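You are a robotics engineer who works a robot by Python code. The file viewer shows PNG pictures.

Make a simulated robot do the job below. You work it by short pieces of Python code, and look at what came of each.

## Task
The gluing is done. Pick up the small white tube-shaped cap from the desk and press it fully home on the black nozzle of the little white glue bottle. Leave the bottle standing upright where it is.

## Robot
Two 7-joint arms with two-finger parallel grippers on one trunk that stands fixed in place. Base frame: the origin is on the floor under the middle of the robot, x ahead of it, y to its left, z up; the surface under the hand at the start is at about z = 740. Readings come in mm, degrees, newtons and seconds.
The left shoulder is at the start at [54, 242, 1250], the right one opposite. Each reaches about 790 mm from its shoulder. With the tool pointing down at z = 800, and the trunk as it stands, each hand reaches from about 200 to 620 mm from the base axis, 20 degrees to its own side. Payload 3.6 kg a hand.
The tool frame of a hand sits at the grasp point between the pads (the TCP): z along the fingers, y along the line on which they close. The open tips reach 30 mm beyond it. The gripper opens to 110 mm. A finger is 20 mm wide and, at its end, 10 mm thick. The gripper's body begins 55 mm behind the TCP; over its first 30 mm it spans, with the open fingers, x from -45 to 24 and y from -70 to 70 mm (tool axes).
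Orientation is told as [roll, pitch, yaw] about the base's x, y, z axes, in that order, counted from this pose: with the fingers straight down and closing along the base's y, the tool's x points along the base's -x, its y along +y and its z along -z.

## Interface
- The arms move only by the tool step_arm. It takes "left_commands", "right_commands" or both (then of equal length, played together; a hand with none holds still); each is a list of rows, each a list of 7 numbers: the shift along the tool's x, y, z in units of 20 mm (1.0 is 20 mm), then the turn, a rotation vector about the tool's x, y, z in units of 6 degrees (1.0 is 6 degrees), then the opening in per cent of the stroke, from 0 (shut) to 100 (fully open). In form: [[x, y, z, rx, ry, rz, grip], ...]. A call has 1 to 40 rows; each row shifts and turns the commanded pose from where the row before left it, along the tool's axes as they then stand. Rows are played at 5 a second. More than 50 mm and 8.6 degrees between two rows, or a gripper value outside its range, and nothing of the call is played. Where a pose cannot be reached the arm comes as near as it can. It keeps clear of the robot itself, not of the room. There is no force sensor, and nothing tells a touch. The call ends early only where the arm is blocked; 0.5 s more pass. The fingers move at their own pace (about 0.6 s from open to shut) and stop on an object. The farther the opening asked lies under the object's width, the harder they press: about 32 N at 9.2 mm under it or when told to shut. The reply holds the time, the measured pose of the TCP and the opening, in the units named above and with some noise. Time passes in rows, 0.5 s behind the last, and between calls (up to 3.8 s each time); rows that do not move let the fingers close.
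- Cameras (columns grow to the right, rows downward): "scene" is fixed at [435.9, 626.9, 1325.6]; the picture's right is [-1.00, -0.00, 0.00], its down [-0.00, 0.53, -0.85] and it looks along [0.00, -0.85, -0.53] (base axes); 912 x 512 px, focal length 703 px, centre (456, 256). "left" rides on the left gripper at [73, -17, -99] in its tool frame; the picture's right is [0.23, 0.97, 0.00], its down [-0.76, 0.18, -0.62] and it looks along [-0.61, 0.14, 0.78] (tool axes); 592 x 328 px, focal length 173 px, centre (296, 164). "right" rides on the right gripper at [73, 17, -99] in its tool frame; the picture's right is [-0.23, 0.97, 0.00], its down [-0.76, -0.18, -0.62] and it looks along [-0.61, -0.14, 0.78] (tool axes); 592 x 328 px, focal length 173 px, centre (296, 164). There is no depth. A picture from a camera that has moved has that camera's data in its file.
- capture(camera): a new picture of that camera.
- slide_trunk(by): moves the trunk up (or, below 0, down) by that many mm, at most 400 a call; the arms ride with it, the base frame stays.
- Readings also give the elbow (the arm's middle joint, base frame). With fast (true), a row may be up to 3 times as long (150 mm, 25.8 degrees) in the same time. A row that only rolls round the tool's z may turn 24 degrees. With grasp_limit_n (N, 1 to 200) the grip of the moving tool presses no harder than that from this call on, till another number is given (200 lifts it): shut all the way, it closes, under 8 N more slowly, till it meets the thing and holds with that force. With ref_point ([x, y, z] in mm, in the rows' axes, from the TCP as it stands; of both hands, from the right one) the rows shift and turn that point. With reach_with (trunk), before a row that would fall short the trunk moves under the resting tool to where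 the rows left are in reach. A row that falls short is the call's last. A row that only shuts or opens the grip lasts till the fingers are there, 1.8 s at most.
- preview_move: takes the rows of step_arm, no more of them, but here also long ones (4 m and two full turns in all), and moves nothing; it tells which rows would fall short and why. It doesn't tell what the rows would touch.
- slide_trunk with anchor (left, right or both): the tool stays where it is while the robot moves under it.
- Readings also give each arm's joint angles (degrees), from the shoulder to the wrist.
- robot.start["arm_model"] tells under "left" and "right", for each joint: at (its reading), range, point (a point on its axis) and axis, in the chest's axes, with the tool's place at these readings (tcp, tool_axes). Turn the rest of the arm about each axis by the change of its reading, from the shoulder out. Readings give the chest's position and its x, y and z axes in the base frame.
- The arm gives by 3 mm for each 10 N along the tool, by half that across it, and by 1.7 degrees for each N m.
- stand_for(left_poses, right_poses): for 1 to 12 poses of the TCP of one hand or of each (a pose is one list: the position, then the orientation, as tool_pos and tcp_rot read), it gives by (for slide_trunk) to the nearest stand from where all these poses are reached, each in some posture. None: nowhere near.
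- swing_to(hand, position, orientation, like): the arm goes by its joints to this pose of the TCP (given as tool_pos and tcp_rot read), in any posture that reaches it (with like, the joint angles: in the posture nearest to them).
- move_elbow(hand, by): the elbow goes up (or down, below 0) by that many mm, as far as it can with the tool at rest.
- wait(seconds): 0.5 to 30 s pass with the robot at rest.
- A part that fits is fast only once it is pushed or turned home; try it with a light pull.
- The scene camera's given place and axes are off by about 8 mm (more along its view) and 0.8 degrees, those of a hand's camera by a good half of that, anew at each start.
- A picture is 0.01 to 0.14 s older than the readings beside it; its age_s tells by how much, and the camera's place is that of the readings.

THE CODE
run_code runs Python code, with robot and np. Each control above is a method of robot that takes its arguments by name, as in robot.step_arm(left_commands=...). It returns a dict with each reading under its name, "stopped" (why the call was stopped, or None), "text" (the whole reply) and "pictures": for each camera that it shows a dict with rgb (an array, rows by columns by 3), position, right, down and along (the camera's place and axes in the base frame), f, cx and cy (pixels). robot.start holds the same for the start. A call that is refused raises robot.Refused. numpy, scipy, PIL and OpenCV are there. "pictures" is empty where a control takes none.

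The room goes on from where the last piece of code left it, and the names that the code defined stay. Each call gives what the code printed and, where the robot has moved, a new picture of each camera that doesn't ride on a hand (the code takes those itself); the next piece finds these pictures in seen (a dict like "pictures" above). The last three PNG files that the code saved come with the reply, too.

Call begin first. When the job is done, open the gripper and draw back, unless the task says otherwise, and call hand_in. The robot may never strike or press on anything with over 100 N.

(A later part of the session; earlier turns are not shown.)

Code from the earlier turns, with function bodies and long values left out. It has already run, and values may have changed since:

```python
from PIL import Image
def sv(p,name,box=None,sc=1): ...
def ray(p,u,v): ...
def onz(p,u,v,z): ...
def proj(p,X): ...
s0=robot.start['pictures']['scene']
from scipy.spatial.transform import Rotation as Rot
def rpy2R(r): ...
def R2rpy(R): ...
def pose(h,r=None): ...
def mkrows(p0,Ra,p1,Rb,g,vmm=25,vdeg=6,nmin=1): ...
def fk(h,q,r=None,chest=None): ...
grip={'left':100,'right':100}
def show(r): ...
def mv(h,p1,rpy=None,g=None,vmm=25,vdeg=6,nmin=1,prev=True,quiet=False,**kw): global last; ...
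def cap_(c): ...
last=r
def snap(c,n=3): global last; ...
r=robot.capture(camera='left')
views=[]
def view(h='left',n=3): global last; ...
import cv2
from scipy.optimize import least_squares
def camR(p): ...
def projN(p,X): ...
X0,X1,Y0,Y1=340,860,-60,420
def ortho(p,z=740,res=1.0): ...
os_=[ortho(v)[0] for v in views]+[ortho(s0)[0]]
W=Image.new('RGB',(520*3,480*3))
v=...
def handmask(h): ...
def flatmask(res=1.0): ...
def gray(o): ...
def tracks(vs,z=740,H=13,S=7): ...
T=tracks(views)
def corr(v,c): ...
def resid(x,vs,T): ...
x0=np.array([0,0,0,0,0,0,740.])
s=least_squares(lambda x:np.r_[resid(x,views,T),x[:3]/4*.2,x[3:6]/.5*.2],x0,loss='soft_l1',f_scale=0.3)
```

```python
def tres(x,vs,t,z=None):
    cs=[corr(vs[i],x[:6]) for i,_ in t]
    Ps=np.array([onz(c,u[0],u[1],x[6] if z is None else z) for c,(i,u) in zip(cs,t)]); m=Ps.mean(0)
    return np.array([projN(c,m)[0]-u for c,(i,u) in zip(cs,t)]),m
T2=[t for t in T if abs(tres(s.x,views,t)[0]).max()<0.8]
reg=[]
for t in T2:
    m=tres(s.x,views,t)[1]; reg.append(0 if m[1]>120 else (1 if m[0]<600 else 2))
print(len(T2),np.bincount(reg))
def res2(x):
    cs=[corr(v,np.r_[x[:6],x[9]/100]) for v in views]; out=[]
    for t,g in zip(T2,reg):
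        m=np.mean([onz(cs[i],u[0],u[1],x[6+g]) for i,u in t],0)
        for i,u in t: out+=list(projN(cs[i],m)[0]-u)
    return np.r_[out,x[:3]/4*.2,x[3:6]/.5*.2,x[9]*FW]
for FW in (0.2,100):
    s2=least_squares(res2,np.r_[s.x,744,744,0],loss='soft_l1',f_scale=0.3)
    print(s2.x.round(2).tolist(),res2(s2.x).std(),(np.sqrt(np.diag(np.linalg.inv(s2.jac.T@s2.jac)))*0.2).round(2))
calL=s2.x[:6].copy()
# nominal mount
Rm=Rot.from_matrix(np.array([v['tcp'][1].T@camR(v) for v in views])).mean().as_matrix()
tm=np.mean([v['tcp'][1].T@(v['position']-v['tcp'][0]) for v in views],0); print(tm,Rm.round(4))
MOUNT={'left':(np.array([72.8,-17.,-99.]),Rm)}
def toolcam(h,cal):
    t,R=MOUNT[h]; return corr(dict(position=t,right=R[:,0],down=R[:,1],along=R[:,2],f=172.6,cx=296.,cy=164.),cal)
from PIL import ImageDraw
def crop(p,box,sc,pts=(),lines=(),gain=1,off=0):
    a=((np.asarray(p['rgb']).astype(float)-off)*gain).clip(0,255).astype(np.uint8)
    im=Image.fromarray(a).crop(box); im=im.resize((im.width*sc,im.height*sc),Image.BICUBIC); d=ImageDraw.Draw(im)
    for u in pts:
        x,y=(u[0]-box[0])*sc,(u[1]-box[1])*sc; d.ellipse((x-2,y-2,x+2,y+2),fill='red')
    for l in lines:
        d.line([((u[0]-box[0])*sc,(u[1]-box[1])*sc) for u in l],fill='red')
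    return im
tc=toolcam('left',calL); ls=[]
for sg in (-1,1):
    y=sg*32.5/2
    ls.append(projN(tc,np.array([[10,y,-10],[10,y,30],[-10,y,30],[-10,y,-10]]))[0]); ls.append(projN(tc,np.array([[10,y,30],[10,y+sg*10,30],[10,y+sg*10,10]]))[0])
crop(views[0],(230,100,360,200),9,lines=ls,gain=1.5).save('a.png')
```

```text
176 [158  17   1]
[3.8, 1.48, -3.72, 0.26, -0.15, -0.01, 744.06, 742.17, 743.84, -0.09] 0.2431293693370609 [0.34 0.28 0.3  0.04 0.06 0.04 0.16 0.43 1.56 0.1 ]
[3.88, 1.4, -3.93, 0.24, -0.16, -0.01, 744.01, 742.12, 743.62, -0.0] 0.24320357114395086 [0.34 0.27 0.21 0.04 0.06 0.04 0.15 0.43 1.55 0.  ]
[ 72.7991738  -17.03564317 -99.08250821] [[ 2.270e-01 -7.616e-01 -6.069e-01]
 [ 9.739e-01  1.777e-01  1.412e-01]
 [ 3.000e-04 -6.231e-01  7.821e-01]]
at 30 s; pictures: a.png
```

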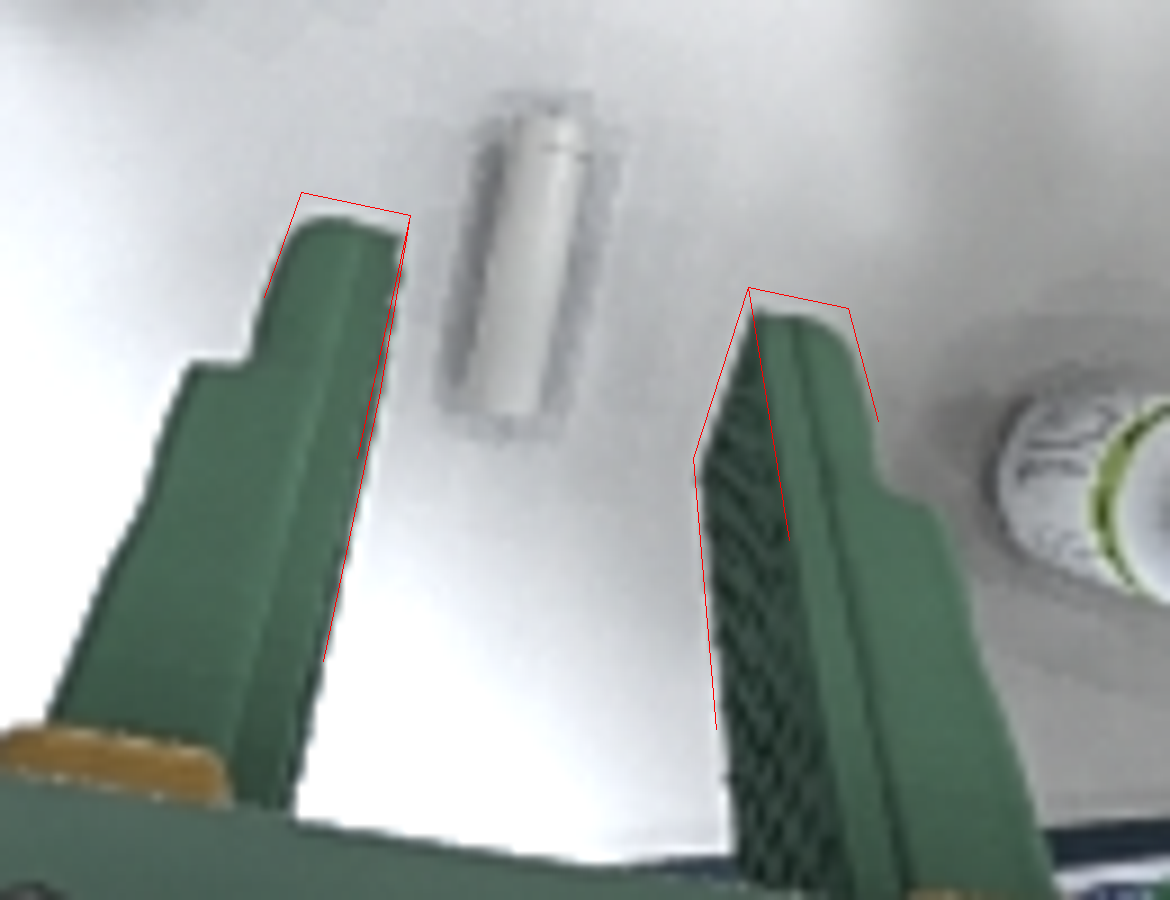

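```python
def tcp_from_cam(h,p):
    t,R=MOUNT[h]; Rt=camR(p)@R.T; return np.array(p['position'])-Rt@t,Rt
def plane(p,c,ex,ey,w,hh,res):
    a=np.arange(-w,w,res)+res/2; b=np.arange(-hh,hh,res)+res/2
    A,B=np.meshgrid(a,b); G=np.array(c,float)+A[...,None]*np.array(ex,float)+B[...,None]*np.array(ey,float)
    uv,_=projN(p,G)
    return cv2.remap(np.asarray(p['rgb']).astype(np.float32),(uv[...,0]-0.5).astype(np.float32),(uv[...,1]-0.5).astype(np.float32),cv2.INTER_CUBIC)
def tile(ims,nc,name,grid=None,stretch=False):
    h,w=ims[0].shape[:2]; W=Image.new('RGB',(w*nc,h*((len(ims)+nc-1)//nc)))
    for i,o in enumerate(ims):
        if stretch:
            lo,hi=np.percentile(o,[0.5,99.8]); o=(o-lo)/(hi-lo)*255
        im=Image.fromarray(o.clip(0,255).astype(np.uint8)); 
        if grid:
            d=ImageDraw.Draw(im)
            for x in np.arange(-20,21)*grid:
                for y in np.arange(-20,21)*grid:
                    d.ellipse((w/2+x-1,h/2+y-1,w/2+x+1,h/2+y+1),fill='red' if (x==0 or y==0) else 'blue')
        W.paste(im,(w*(i%nc),h*(i//nc)))
    W.save(name)
cv=[corr(v,calL) for v in views]
tile([plane(v,[612,60,748],[1,0,0],[0,1,0],20,35,0.125) for v in cv[:6]],3,'a.png',grid=40,stretch=True)
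def side(v,c,w=25,hh=55,res=0.125):
    d=np.array(c,float)-v['position']; d[2]=0; d/=np.linalg.norm(d); ex=np.cross(d,[0,0,1.])
    return plane(v,c,ex,[0,0,-1],w,hh,res)
tile([plane(v,[525,80,800],[1,0,0],[0,1,0],30,30,0.15) for v in cv[:6]],3,'b.png',grid=5/.15)
```

```text
at 30 s; pictures: a.png, b.png
```

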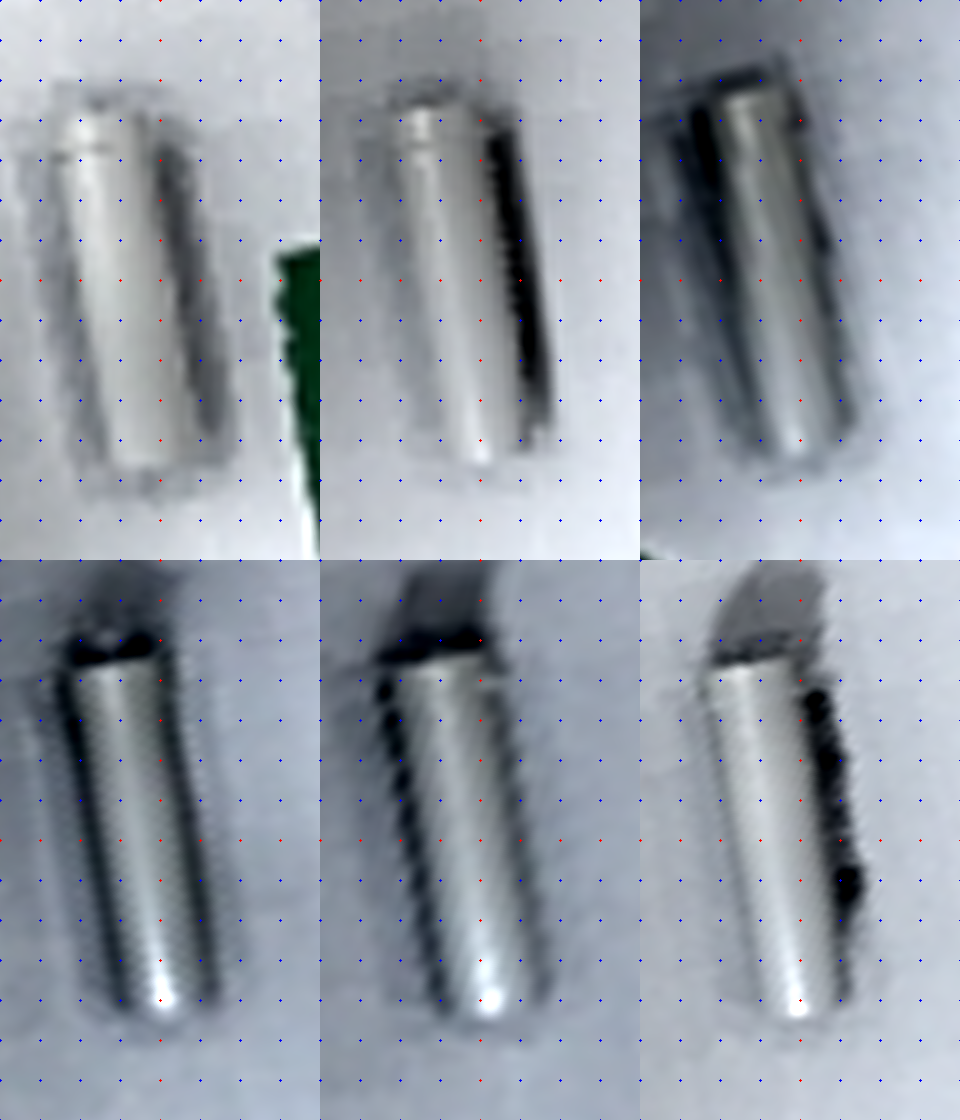

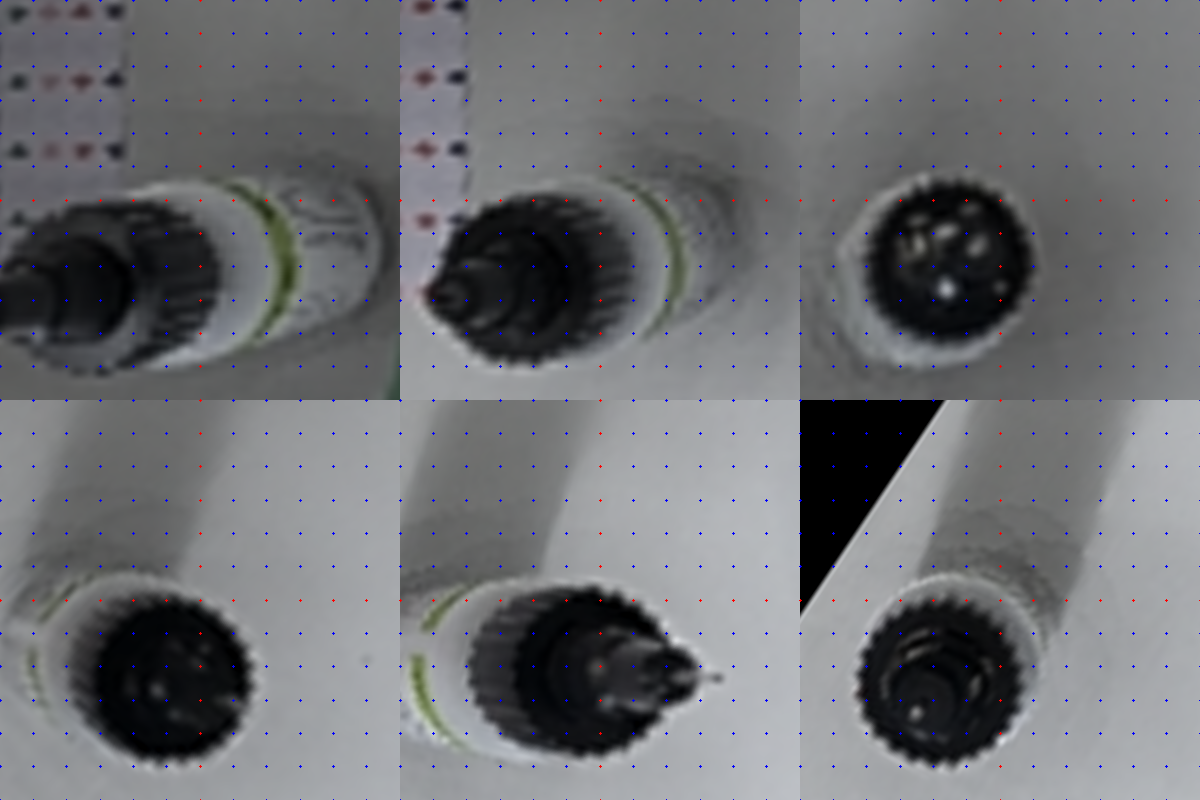

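```python
s0f=dict(s0); s0f['rgb']=np.asarray(s0['rgb']).astype(float); s0f['position']=np.array(s0['position'],float)
# rough pre-shift of the scene camera, then refine on the flat features
sc0=dict(s0f); sc0['position']=s0f['position']+np.array([-3,20,0.])
Ts=tracks([sc0]+cv,z=743,H=11,S=9)
obs=[]
for t in Ts:
    if t[0][0]!=0: continue
    ps=[onz(cv[i-1],u[0],u[1],743) for i,u in t[1:]]; m=np.mean(ps,0)
    z=744 if m[1]>120 else 742.1
    ps=[onz(cv[i-1],u[0],u[1],z) for i,u in t[1:]]
    obs.append((np.median(ps,0),t[0][1]))
print(len(obs))
Pw=np.array([o[0] for o in obs]); U=np.array([o[1] for o in obs])
f=lambda c:np.r_[(projN(corr(s0f,c),Pw)[0]-U).ravel(),c[:3]/8*.5,c[3:]/.8*.5]
ss=least_squares(f,np.zeros(6),loss='soft_l1',f_scale=0.5); calS=ss.x; print(calS.round(2),np.median(abs(f(calS))))
sc=corr(s0f,calS)
B=np.array([515,91,800.])
tile([side(v,B,w=22,hh=62,res=0.125) for v in (sc,cv[0],cv[4],cv[6])],4,'a.png',grid=40)
```

```text
4
[-9.57  3.25 14.34 -0.65 -0.02 -0.57] 0.23936952843888812
at 30 s; pictures: a.png
```

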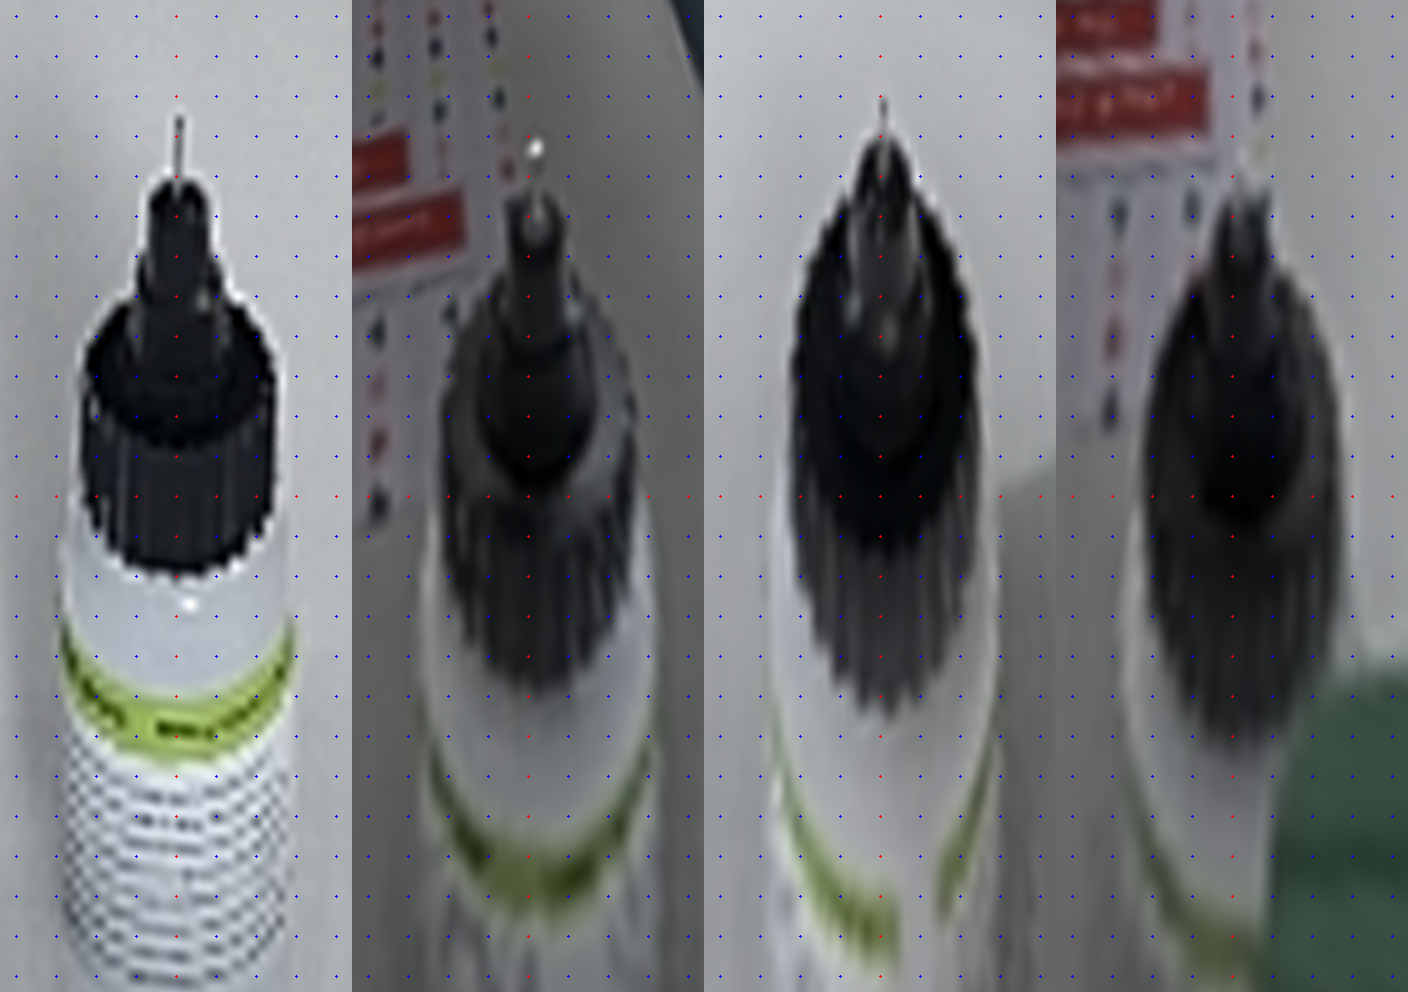

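```python
r=mv('right',[540,-140,920],[0,-45,50],g=0)
RV=[view('right')]
sv(RV[0],'r.png',sc=2)
```

```text
t 32.7 stopped None
left [598.6, 100.1, 897.1] [9.4, 34.2, 68.7] 32.5 q [124.5, 29.9, -84.3, 75.9, -88.4, 115.9, -100.8] elb [453.6, 371.6, 992.7]
right [541.3, -140.5, 919.9] [-0.1, -45.0, 50.3] 0.2 q [124.3, 60.7, -75.6, 130.8, 110.6, -73.4, 45.5] elb [346.6, -500.3, 978.6]
at 33 s; pictures: scene, r.png
```

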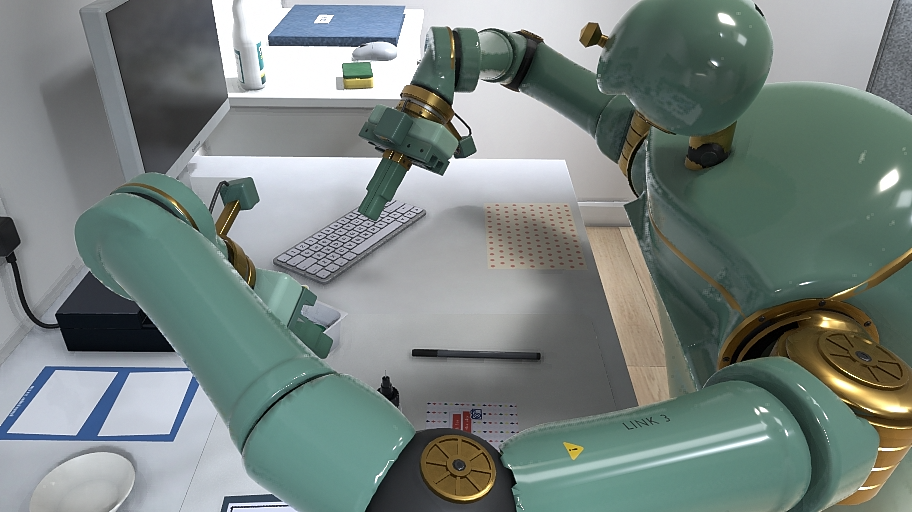

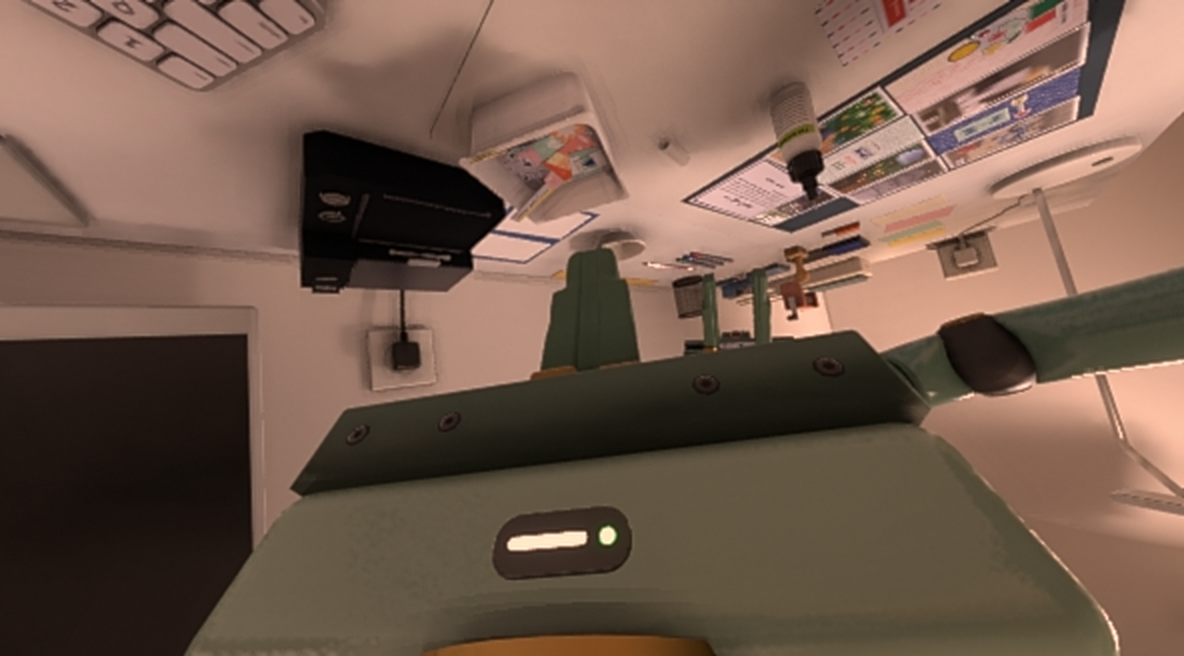

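```python
MOUNT['right']=(np.array([72.8,17.,-99.]),np.diag([1,-1,1.])@MOUNT['left'][1]@np.diag([-1,1,1.]))
def cpose(h): return tcp_from_cam(h,cap_(h))
print(cpose('right')[0],R2rpy(cpose('right')[1]),last['right_tool_pos'],last['right_tcp_rot'])
def go(h,p1,rpy=None,g=None,vmm=20,vdeg=5,nmin=1,hold=1,prev=True,**kw):
    global last
    p0,Ra=cpose(h)
    Rb=Ra if rpy is None else (rpy if np.shape(rpy)==(3,3) else rpy2R(rpy))
    if g is not None: grip[h]=g
    rows=mkrows(p0,Ra,np.array(p1,float),Rb,grip[h],vmm,vdeg,nmin)+[[0,0,0,0,0,0,grip[h]]]*hold
    assert len(rows)<=40,len(rows)
    if prev:
        t=robot.preview_move(**{h+'_commands':rows})['text']
        if 'every row is in reach' not in t:
            print('PREVIEW:',t); raise RuntimeError('not in reach')
    r=robot.step_arm(**{h+'_commands':rows},**kw); last=r
    p,R=cpose(h); print(h,p.round(2),R2rpy(R).round(2),'w',r[h+'_grip_width'],'err',(p-p1).round(2),r['stopped'] or '')
    return r
Eo=np.array([605.5,38,748.]); Ec=np.array([612,82,747.])
ax=(Ec-Eo); ax[2]=0; ax/=np.linalg.norm(ax); yaw=np.degrees(np.arctan2(ax[1],ax[0])); print(yaw)
Rg=rpy2R([0,25,yaw]); corner=np.array([-10,0,30.])
def tcp_for_corner(zc,s=33): 
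    c=Eo+ax*s; c[2]=zc; return c-Rg@corner
go('left',tcp_for_corner(830),Rg,g=28)
go('left',tcp_for_corner(775),Rg)
v=view(); views.append(v); vc=corr(v,calL)
tile([plane(vc,[612,60,748],[1,0,0],[0,1,0],30,35,0.125)],1,'a.png',grid=40,stretch=True)
sv(v,'l.png',sc=2); sv(snap('right'),'r.png',(280,20,480,180),5)
```

```text
[ 541.19952162 -140.31109637  918.85418209] [-2.20122640e-02 -4.50791412e+01  5.01046486e+01] [541.4, -140.7, 919.8] [-0.1, -45.0, 50.1]
81.59662890943918
left [610.72  75.64 862.42] [ 0.11 25.3  81.84] w 30.6 err [-0.13  1.42  1.  ] 
left [610.29  74.97 805.74] [ 0.19 24.83 81.7 ] w 30.6 err [-0.56  0.75 -0.68]
at 36 s; pictures: scene, a.png, l.png, r.png
```

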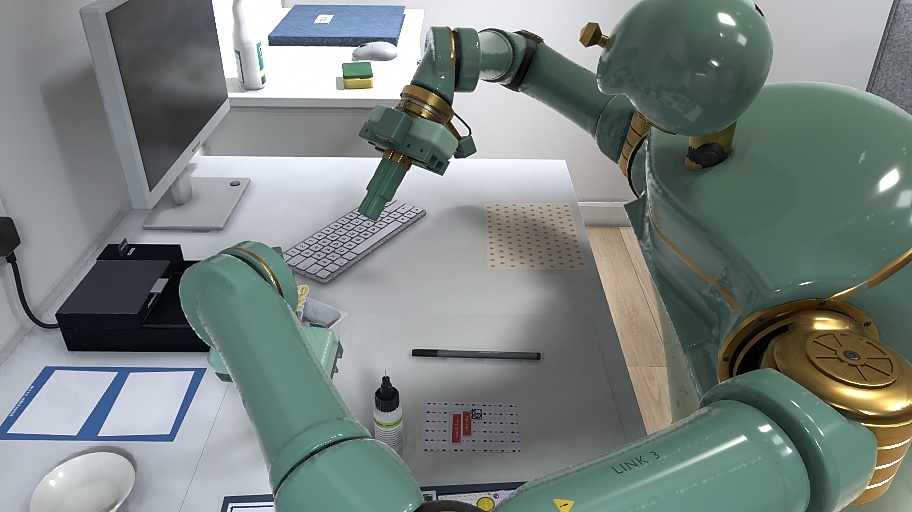

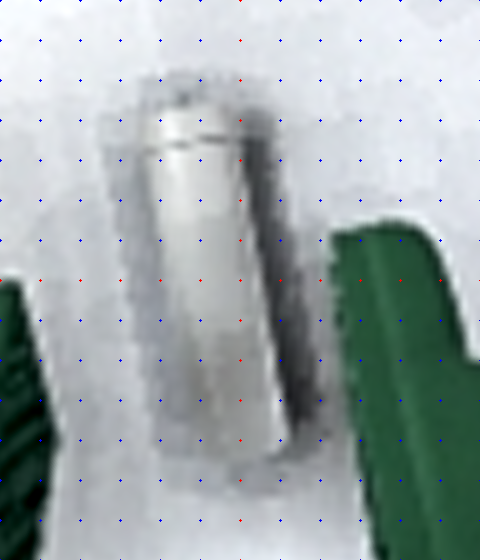

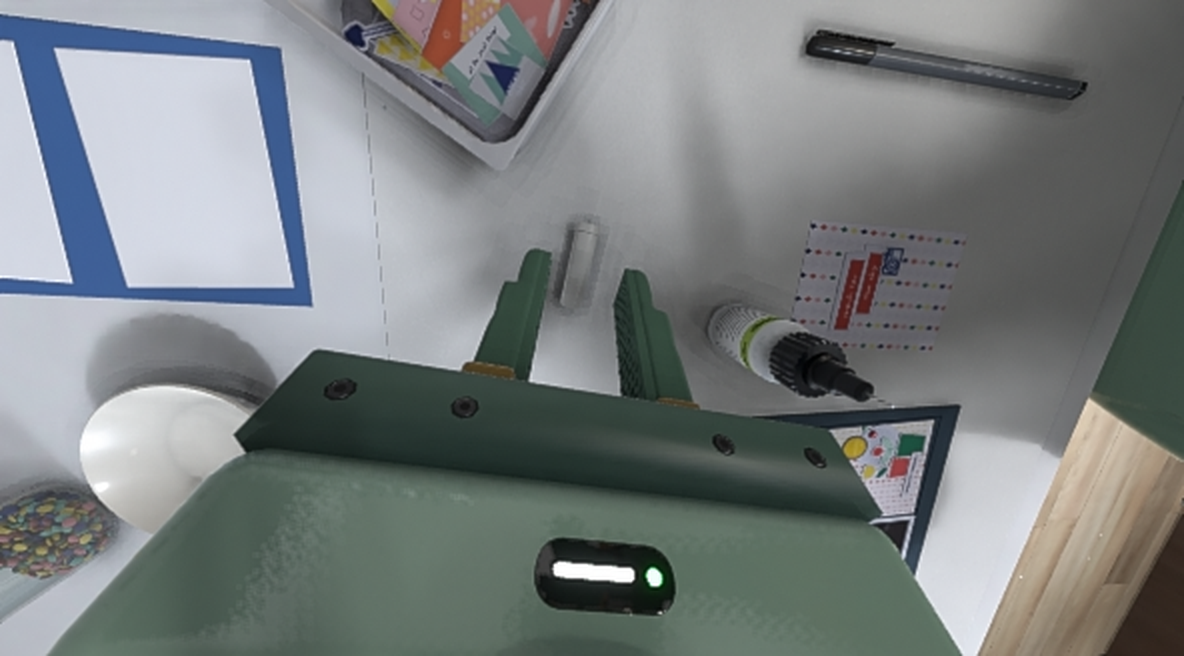

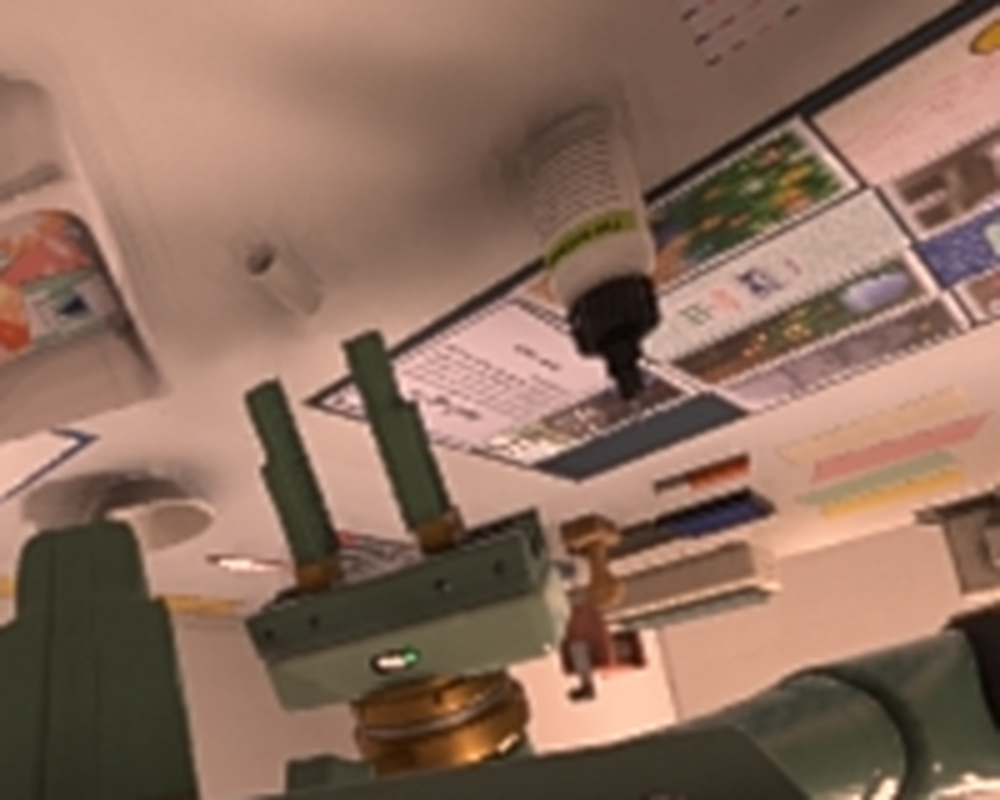

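```python
Eo=np.array([606.0,38,748.])
go('left',tcp_for_corner(752),Rg,vmm=8)
go('left',tcp_for_corner(746),Rg,vmm=3,hold=2)
def nudge(h,d,g=None,n=1,hold=1,rot=None,**kw):
    global last
    p0,R=cpose(h)
    if g is not None: grip[h]=g
    row=[*map(float,R.T@np.array(d,float)/20/n),0,0,0,grip[h]]
    if rot is not None: row[3:6]=map(float,R.T@np.array(rot,float)/6/n)
    r=robot.step_arm(**{h+'_commands':[row]*n+[[0,0,0,0,0,0,grip[h]]]*hold},**kw); last=r
    p,R=cpose(h); return p0,p,R,r
for i in range(4):
    p0,p,R,r=nudge('left',[0,0,-1],hold=2)
    print((p-p0).round(2),'corner',(p+R@corner).round(2),R2rpy(R).round(2),r['stopped'])
v=view(); vc=corr(v,calL)
tile([plane(vc,[612,60,748],[1,0,0],[0,1,0],30,35,0.125)],1,'a.png',grid=40,stretch=True)
sv(snap('right'),'r.png',(280,20,480,180),5)
```

```text
left [611.19  72.55 781.76] [-0.22 24.73 81.55] w 30.6 err [-0.16 -1.67 -1.65] 
left [611.07  74.   779.81] [-0.27 25.32 81.58] w 30.6 err [-0.29 -0.22  2.39] 
[ 1.17 -0.05 -2.32] corner [611.87  70.17 746.09] [-0.37 25.32 81.62] None
[-0.11 -0.09 -1.18] corner [611.72  70.11 744.91] [-0.29 25.29 81.57] None
[ 0.75  0.75 -0.52] corner [612.52  70.85 744.39] [-0.38 25.3  81.57] None
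[-1.08  0.27 -0.67] corner [611.42  71.15 743.72] [-0.34 25.26 81.63] None
at 42 s; pictures: scene, a.png, r.png
```

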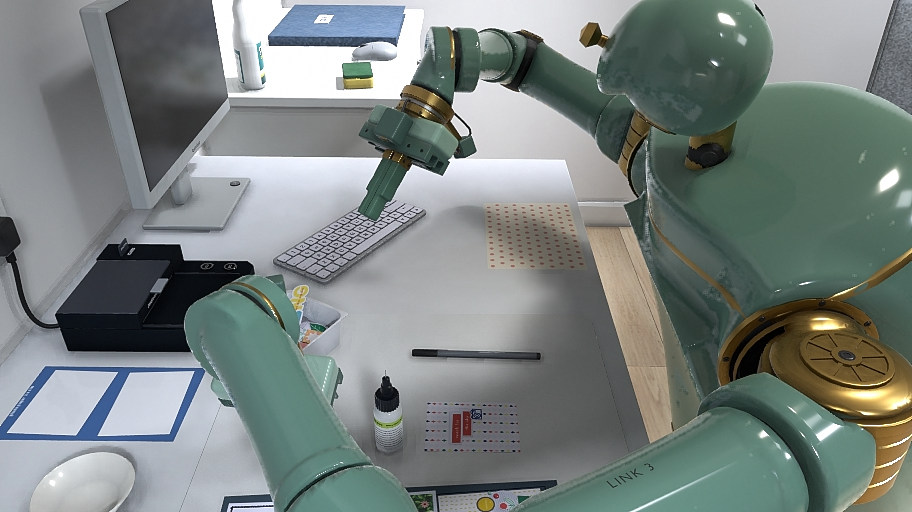

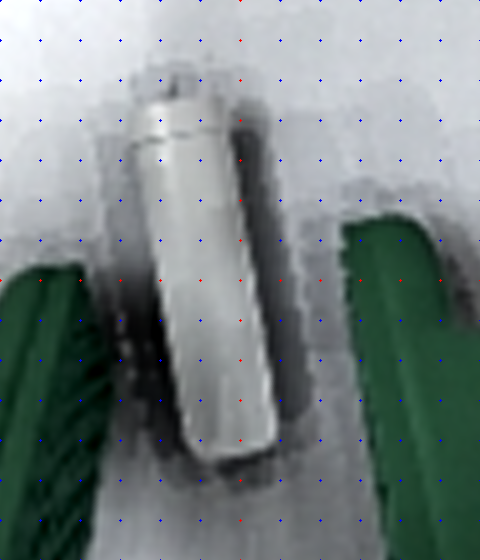

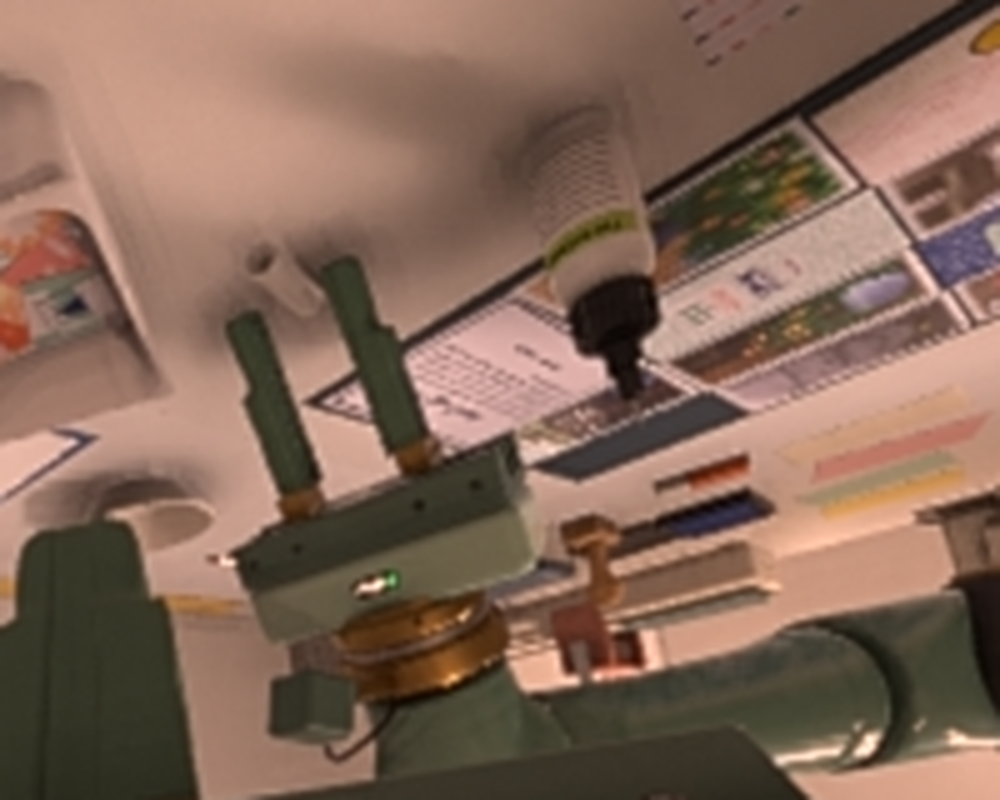

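```python
ref=None;A=[];Bq=[]
def shift(a,b,box):
    ga=gray(a.astype(np.float32))[box[1]:box[3],box[0]:box[2]]; gb=gray(b.astype(np.float32))[box[1]:box[3],box[0]:box[2]]
    w=np.eye(2,3,dtype=np.float32)
    cv2.findTransformECC(ga,gb,w,cv2.MOTION_TRANSLATION,(3,100,1e-6),None,3); return w[:,2]
for i in range(8):
    r=robot.wait(seconds=0.5); last=r; p=cap_('left'); q=tcp_from_cam('left',p)[0]
    if ref is None: ref=p['rgb']
    print(r['t'],r['left_tool_pos'],q.round(1),shift(ref,p['rgb'],(380,0,560,190)).round(2),r['left_joint angles']); A.append(r['left_tool_pos']); Bq.append(q)
print(np.mean(A,0),np.std(A,0),np.mean(Bq,0),np.std(Bq,0))
```

```text
42.0 [612.4, 75.6, 773.8] [611.8  75.  775.1] [-0.  0.] [112.0, 33.0, -84.6, 92.1, -102.3, 88.1, -67.1]
42.5 [612.3, 75.6, 773.7] [611.8  75.  775.1] [-0.01  0.02] [112.0, 33.0, -84.6, 92.1, -102.3, 88.1, -67.1]
43.0 [612.3, 75.6, 773.7] [611.8  75.  775.1] [-0.05  0.03] [112.0, 33.0, -84.6, 92.1, -102.3, 88.1, -67.1]
43.5 [612.3, 75.6, 773.7] [611.8  75.  775.1] [-0.    0.03] [112.0, 33.0, -84.6, 92.1, -102.3, 88.1, -67.1]
44.1 [612.3, 75.6, 773.8] [611.8  75.  775.1] [-0.02  0.03] [112.0, 33.0, -84.6, 92.1, -102.3, 88.1, -67.1]
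44.6 [612.3, 75.6, 773.7] [611.8  75.  775.1] [-0.05  0.01] [112.0, 33.0, -84.6, 92.1, -102.3, 88.1, -67.1]
45.1 [612.3, 75.6, 773.7] [611.8  75.  775.1] [-0.02  0.01] [112.0, 33.0, -84.6, 92.1, -102.3, 88.1, -67.1]
45.6 [612.3, 75.6, 773.7] [611.8  75.  775.1] [-0.01  0.03] [112.0, 33.0, -84.6, 92.1, -102.3, 88.1, -67.1]
[612.3125  75.6    773.725 ] [3.30718914e-02 1.42108547e-14 4.33012702e-02] [611.79527612  74.99848377 775.11836852] [1.06577975e-04 5.36995996e-03 2.11679659e-06]
at 46 s; pictures: scene
```

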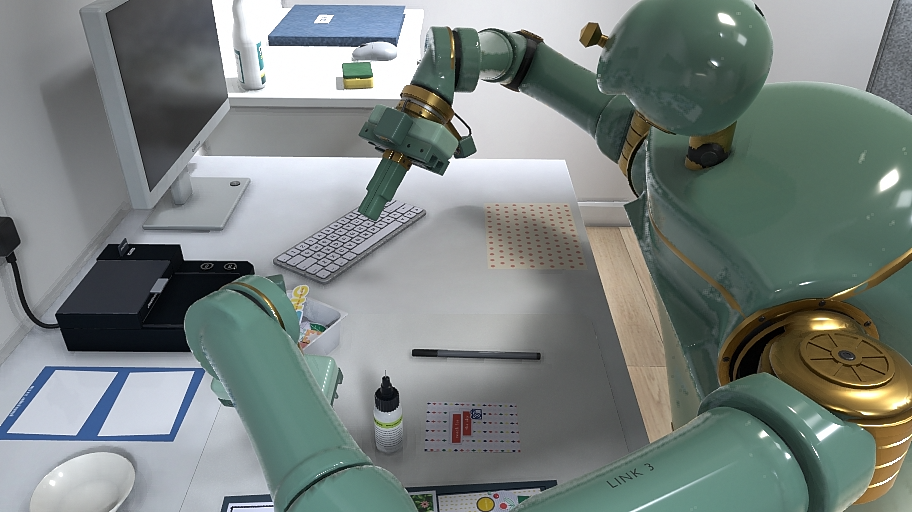

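```python
def g8(p): return gray(np.asarray(p['rgb']).astype(np.float32)).astype(np.uint8)
def odo_setup(v,cal,mask,z=742.3):
    vc=corr(v,cal); pts=cv2.goodFeaturesToTrack(g8(v),150,0.02,5,mask=mask)
    Pw=np.array([onz(vc,u[0]+.5,u[1]+.5,z) for u in pts[:,0]]); return vc,pts,Pw
def odo(ref,v):
    vc,pts,Pw=ref
    q,st,_=cv2.calcOpticalFlowPyrLK(g8(vc),g8(v),pts,None,winSize=(13,13),maxLevel=2)
    ok=st[:,0]==1; U=q[ok,0]+.5
    f=lambda c:np.r_[(projN(corr(vc,c),Pw[ok])[0]-U).ravel(),c[3:]*1.0]
    s=least_squares(f,np.zeros(6),loss='soft_l1',f_scale=0.1)
    return corr(vc,s.x),np.median(abs(f(s.x)))
v0=view(n=6); vc=corr(v0,calL)
m=np.zeros((328,592),np.uint8)
for poly in ([[385,35,742],[483,35,742],[483,75,742],[385,75,742]],[[735,-20,742],[860,-20,742],[860,100,742],[735,100,742]],[[340,-62,746],[505,-62,746],[505,-38,746],[340,-38,746]]):
    cv2.fillPoly(m,[projN(vc,np.array(poly,float))[0].astype(np.int32)],1)
ref=odo_setup(v0,calL,m*handmask('left')); print(len(ref[1]))
crop(v0,(0,0,592,328),2,pts=ref[1][:,0]).save('a.png')
tcL=toolcam('left',calL)
def tcp_of(c,tc): 
    Rt=camR(c)@camR(tc).T; return c['position']-Rt@tc['position'],Rt
pr,Rr=tcp_of(vc,tcL)
for i in range(4):
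    p0,p,R,r=nudge('left',[0,0,-0.7],hold=2)
    c,e=odo(ref,snap('left',4)); pp,RR=tcp_of(c,tcL)
    print((pp+RR@corner-pr-Rr@corner).round(2),Rot.from_matrix(RR@Rr.T).as_rotvec(degrees=True).round(2),round(e,3),p.round(1),r['left_tool_pos'],r['left_joint angles'])
```

```text
63
[-0.45 -0.15 -0.8 ] [-0.12 -0.02 -0.03] 0.063 [611.8  75.5 775. ] [612.7, 76.4, 774.2] [111.9, 33.0, -84.7, 92.2, -102.4, 88.0, -67.0]
[ 0.38  0.03 -1.56] [0.1  0.05 0.03] 0.077 [613.3  75.8 772.1] [611.4, 74.3, 773.2] [111.8, 33.0, -84.7, 92.0, -102.4, 88.0, -67.1]
[ 0.32 -0.1  -1.53] [-0.02  0.01 -0.  ] 0.059 [613.2  75.6 772.1] [611.3, 74.2, 773.2] [111.8, 33.0, -84.7, 92.1, -102.4, 87.9, -67.1]
[ 0.14 -0.09 -1.55] [-0.02 -0.04  0.  ] 0.049 [613.1  75.6 772.1] [611.2, 74.2, 773.1] [111.7, 33.0, -84.7, 92.1, -102.4, 87.9, -67.1]
at 49 s; pictures: scene, a.png
```

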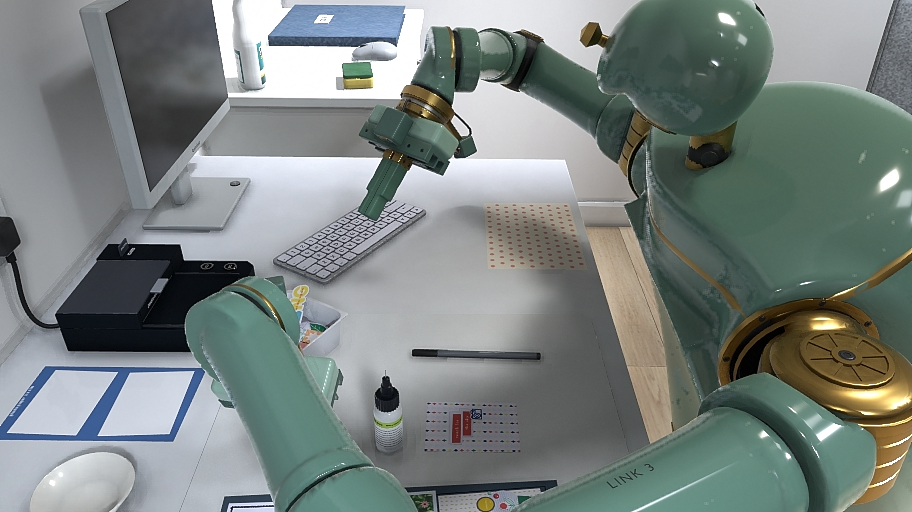

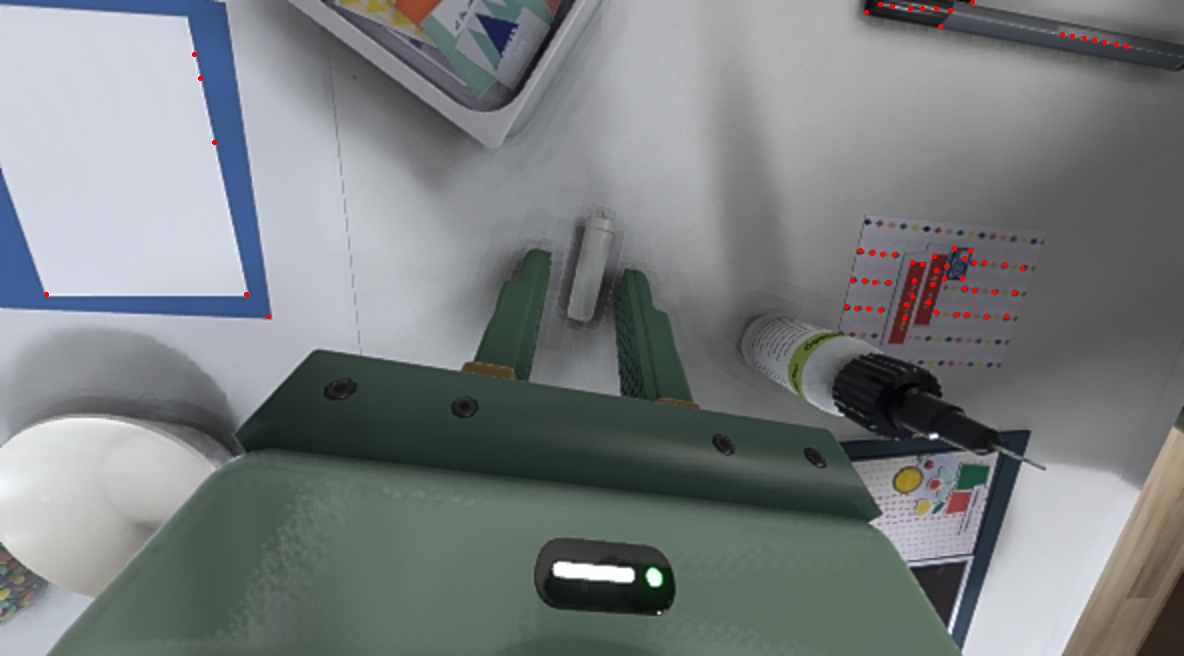

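```python
p0,p,R,r=nudge('left',[0,0,1.8],hold=2)
v=snap('left',8)
c,e=odo(ref,v); pp,RR=tcp_of(c,tcL); print((pp+RR@corner-pr-Rr@corner).round(2))
def intool(v,tc):
    q=dict(tc); q['rgb']=v['rgb']; return q
a=np.radians(25)
u_t=np.array([np.cos(a),0,np.sin(a)])      # toward the open end, tool axes
up_t=np.array([np.sin(a),0,-np.cos(a)])
c_t=corner+up_t*5.5
im=plane(intool(v,tcL),c_t+u_t*10,[0,1,0],-u_t,25,32,0.0625)
tile([im],1,'a.png',grid=80,stretch=True)
PRE=v
```

```text
[-0.42 -0.08 -1.52]
at 50 s; pictures: scene, a.png
```

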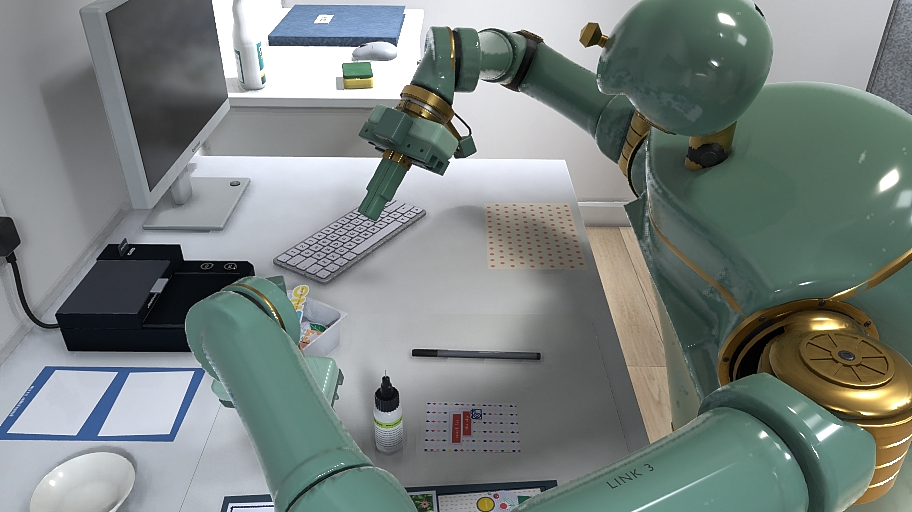

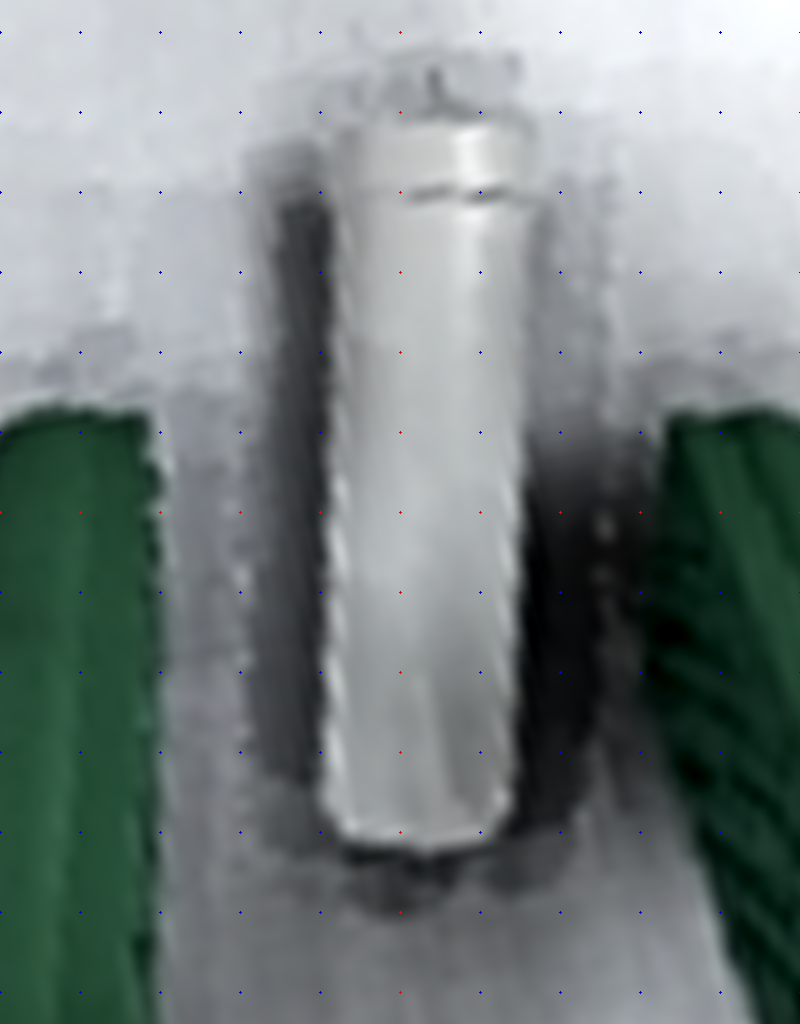

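```python
p0,p,R,r=nudge('left',[0,0,0.8],hold=2)
p0,p,R,r=nudge('left',Rg[:,1]*1.4,rot=[0,0,-0.8],hold=2)
v=snap('left',6)
c,e=odo(ref,v); pp,RR=tcp_of(c,tcL); print((pp+RR@corner-pr-Rr@corner).round(2),R2rpy(R))
im1=plane(intool(v,tcL),c_t+u_t*10,[0,1,0],-u_t,20,32,0.08)
tile([im1],1,'a.png',grid=62.5,stretch=True)
```

```text
[-1.53 -0.14 -1.03] [-0.26066722 25.27765655 80.55823881]
at 51 s; pictures: scene, a.png
```

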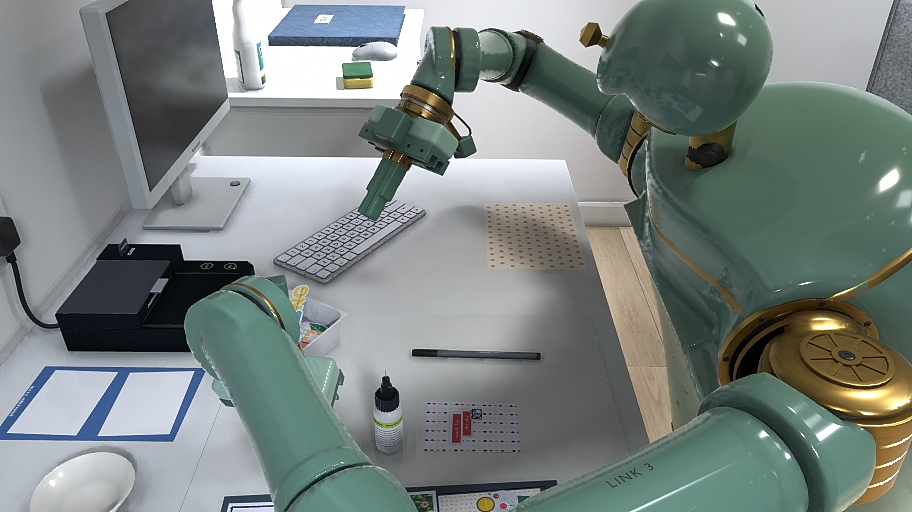

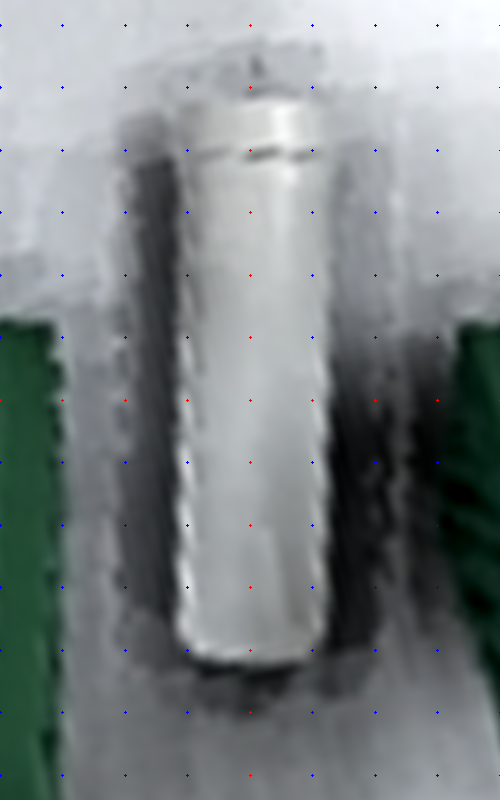

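```python
grip['left']=0
r=robot.step_arm(left_commands=[[0,0,0,0,0,0,18],[0,0,0,0,0,0,0],[0,0,0,0,0,0,0],[0,0,0,0,0,0,0]],grasp_limit_n=20); last=r; print(r['left_grip_width'],r['stopped'])
v1=snap('left',6)
p0,p,R,r=nudge('left',[0,0,30],n=4,hold=1); print(r['left_grip_width'],p)
v2=snap('left',6)
tile([plane(intool(v,tcL),c_t+u_t*10,[0,1,0],-u_t,20,32,0.08) for v in (v1,v2)],2,'a.png',grid=62.5,stretch=True)
sv(snap('right'),'r.png',(280,20,480,180),5)
```

```text
10.8 None
10.8 [612.11994865  75.31168391 804.46859638]
at 54 s; pictures: scene, a.png, r.png
```

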